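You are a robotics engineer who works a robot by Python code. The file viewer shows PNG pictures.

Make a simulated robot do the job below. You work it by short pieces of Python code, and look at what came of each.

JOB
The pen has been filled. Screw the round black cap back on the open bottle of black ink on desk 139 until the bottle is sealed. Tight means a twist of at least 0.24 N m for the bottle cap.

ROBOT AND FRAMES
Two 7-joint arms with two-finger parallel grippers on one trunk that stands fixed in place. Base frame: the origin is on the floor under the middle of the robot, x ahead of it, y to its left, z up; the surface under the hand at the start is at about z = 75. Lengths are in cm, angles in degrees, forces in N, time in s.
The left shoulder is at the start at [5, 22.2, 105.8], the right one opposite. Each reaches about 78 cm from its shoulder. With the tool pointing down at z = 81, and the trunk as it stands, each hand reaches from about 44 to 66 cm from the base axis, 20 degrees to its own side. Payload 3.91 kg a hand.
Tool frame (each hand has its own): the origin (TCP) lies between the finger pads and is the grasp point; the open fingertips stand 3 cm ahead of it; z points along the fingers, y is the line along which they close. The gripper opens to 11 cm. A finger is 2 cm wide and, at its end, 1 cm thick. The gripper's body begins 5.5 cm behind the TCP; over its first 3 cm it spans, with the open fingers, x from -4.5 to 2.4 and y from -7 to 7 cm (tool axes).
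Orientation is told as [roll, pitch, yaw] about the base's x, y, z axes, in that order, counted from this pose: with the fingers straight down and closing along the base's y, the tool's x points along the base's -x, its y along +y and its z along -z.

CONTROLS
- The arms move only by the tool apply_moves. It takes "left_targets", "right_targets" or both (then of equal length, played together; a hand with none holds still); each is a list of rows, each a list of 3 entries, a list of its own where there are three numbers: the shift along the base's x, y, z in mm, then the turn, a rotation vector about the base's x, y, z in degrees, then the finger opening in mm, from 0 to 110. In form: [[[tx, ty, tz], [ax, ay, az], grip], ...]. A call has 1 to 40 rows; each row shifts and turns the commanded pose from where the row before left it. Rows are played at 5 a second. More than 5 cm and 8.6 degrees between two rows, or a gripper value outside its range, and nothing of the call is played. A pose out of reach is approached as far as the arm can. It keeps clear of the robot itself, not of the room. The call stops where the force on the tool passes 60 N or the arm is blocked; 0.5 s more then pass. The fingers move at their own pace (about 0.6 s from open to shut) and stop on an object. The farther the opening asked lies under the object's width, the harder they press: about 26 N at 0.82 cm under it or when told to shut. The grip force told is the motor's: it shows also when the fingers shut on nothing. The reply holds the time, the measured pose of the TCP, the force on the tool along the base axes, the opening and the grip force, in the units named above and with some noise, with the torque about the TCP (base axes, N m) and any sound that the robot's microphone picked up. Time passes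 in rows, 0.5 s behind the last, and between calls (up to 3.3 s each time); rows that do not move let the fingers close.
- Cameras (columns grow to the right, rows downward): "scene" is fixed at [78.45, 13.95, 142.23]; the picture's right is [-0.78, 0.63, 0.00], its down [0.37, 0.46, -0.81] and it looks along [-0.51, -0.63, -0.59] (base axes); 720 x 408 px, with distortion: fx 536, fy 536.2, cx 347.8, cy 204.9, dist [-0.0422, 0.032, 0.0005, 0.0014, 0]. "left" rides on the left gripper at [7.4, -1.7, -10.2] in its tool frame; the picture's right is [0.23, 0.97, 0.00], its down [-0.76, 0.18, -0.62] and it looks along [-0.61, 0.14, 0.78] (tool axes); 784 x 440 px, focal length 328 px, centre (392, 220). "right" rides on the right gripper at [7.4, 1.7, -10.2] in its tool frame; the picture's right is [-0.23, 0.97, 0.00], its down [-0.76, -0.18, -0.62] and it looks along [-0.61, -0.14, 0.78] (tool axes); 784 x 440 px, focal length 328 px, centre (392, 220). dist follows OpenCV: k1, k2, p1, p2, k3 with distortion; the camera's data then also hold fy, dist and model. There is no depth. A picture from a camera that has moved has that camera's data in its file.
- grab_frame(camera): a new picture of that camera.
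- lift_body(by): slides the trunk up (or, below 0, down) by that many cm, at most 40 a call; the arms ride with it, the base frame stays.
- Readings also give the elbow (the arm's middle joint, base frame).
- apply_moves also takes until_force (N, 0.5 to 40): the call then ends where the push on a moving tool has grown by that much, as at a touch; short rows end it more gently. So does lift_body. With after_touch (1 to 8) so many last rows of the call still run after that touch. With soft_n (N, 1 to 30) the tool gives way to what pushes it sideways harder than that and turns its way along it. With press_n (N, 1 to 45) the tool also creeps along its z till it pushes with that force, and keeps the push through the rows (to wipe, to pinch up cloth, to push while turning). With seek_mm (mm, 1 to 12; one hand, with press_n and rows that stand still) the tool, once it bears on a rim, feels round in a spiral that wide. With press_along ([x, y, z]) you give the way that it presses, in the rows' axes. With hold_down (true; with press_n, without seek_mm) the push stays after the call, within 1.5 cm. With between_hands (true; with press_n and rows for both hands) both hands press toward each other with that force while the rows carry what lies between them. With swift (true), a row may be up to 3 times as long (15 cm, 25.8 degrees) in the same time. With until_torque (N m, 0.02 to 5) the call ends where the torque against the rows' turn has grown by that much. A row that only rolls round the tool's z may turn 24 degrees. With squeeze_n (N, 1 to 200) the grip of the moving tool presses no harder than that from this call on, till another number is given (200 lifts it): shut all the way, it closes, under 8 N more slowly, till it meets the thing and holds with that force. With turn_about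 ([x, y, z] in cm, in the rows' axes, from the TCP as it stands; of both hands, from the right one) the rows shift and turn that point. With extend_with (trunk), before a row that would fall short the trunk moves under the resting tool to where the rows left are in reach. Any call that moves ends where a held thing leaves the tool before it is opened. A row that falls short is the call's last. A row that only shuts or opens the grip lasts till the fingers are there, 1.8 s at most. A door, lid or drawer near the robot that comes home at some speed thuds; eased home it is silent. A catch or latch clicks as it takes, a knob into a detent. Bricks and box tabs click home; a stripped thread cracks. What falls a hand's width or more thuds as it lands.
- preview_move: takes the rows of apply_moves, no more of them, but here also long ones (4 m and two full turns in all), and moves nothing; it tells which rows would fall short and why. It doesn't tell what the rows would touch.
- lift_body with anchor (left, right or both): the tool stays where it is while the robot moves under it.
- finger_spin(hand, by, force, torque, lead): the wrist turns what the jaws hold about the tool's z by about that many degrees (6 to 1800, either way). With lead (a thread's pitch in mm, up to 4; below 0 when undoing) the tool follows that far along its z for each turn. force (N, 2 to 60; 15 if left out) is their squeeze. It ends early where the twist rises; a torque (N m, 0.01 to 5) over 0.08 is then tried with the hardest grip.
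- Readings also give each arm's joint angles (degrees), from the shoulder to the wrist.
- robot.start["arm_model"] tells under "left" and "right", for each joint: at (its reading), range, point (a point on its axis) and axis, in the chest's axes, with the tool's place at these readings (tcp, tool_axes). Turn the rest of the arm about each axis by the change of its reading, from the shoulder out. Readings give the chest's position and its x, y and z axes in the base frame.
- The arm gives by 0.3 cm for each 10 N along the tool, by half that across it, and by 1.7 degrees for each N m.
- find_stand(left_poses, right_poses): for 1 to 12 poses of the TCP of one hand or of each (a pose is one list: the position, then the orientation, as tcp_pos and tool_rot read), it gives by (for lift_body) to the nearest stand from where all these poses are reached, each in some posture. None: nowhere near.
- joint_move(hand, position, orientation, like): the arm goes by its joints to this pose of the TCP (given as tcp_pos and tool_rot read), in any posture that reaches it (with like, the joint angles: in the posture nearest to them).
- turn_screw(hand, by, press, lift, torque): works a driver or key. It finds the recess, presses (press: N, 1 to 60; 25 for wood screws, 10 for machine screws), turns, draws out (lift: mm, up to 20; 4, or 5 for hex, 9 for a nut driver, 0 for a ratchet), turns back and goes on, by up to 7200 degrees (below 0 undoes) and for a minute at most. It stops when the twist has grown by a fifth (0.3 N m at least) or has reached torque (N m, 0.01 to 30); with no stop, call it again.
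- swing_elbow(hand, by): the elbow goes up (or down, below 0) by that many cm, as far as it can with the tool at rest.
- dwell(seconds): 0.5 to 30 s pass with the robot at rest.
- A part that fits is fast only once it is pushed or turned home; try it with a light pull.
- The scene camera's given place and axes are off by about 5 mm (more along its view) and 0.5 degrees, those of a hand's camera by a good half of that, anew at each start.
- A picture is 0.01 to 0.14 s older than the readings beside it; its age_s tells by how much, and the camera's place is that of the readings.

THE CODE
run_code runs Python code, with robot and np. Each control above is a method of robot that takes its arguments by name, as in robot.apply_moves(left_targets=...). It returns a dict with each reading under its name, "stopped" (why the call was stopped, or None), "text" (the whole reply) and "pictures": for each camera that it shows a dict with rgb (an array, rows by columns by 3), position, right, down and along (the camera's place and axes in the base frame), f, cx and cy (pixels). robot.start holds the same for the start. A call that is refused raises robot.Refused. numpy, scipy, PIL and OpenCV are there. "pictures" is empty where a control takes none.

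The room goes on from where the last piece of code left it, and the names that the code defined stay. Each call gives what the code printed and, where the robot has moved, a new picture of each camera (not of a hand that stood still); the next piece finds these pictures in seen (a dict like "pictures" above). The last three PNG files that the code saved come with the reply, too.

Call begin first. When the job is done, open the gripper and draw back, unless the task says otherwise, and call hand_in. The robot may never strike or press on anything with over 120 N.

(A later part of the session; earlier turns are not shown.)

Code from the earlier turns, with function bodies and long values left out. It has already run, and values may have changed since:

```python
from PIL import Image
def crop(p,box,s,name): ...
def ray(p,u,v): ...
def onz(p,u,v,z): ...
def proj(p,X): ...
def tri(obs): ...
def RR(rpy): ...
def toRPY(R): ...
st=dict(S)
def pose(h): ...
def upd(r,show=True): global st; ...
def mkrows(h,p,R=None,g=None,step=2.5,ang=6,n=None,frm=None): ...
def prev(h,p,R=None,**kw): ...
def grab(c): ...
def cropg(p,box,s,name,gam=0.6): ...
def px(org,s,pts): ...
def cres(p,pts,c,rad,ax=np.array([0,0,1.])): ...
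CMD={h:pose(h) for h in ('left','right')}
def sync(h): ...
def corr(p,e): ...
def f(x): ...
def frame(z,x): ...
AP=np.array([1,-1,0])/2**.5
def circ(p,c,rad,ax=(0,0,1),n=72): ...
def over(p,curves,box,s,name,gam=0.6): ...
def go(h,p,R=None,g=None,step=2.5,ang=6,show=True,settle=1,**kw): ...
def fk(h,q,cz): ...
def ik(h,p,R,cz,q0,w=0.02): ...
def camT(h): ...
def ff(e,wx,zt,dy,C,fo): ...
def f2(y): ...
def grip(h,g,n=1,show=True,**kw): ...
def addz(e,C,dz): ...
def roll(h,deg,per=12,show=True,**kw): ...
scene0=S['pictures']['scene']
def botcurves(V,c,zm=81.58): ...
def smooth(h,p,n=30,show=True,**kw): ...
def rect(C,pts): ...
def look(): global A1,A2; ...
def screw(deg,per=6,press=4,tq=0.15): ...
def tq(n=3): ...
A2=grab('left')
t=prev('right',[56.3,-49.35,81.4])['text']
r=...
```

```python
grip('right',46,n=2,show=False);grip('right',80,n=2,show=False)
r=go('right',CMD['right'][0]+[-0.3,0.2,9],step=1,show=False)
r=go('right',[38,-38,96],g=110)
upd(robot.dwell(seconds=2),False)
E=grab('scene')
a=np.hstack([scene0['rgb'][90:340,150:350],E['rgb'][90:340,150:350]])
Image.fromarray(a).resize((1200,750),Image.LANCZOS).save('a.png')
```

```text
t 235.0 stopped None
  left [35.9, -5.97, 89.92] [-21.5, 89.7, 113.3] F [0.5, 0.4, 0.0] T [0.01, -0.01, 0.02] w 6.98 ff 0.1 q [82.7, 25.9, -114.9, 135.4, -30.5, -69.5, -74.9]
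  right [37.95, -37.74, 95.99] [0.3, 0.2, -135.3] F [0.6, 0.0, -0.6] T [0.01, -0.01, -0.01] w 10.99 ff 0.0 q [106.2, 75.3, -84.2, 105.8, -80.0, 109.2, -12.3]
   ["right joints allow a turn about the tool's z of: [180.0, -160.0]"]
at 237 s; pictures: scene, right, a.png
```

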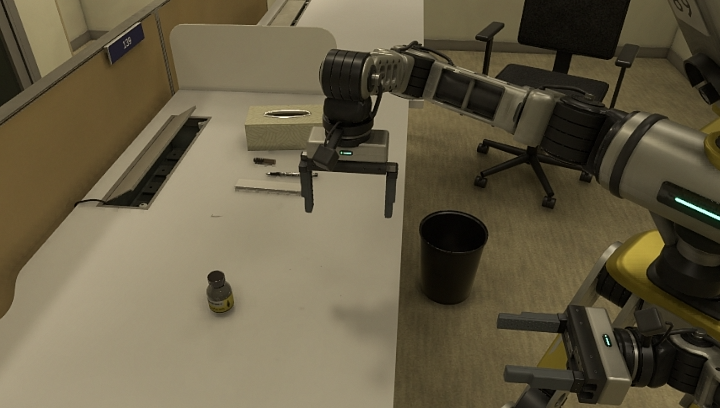

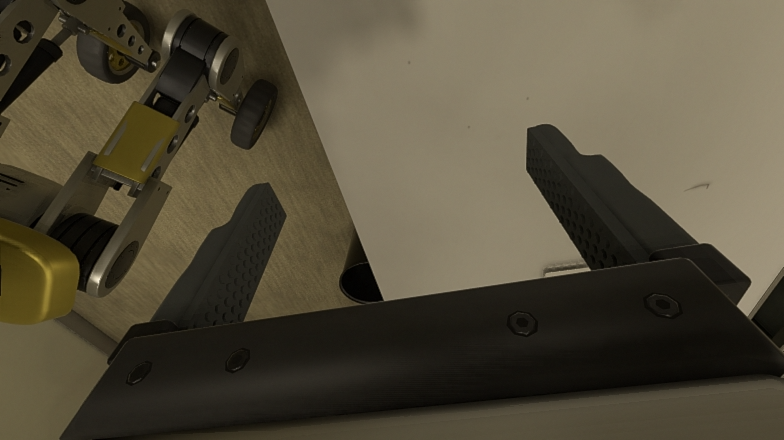

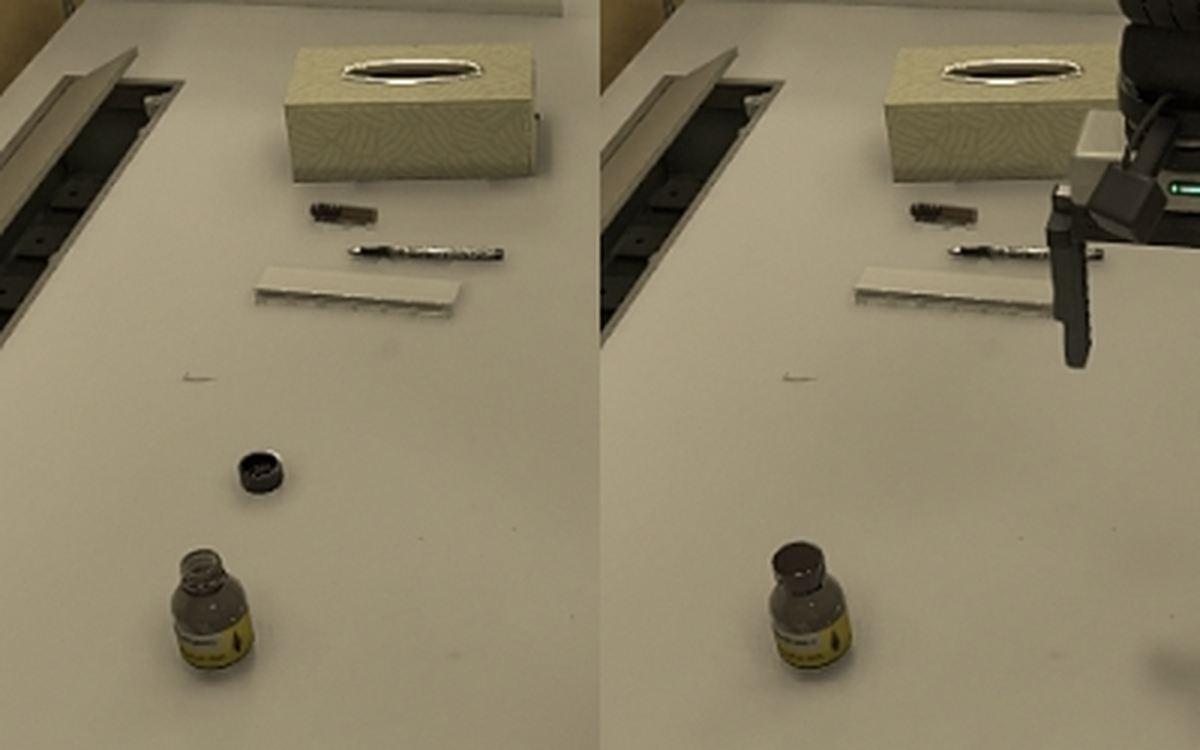

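Request:
hand_in()

```text
Handed in.
```

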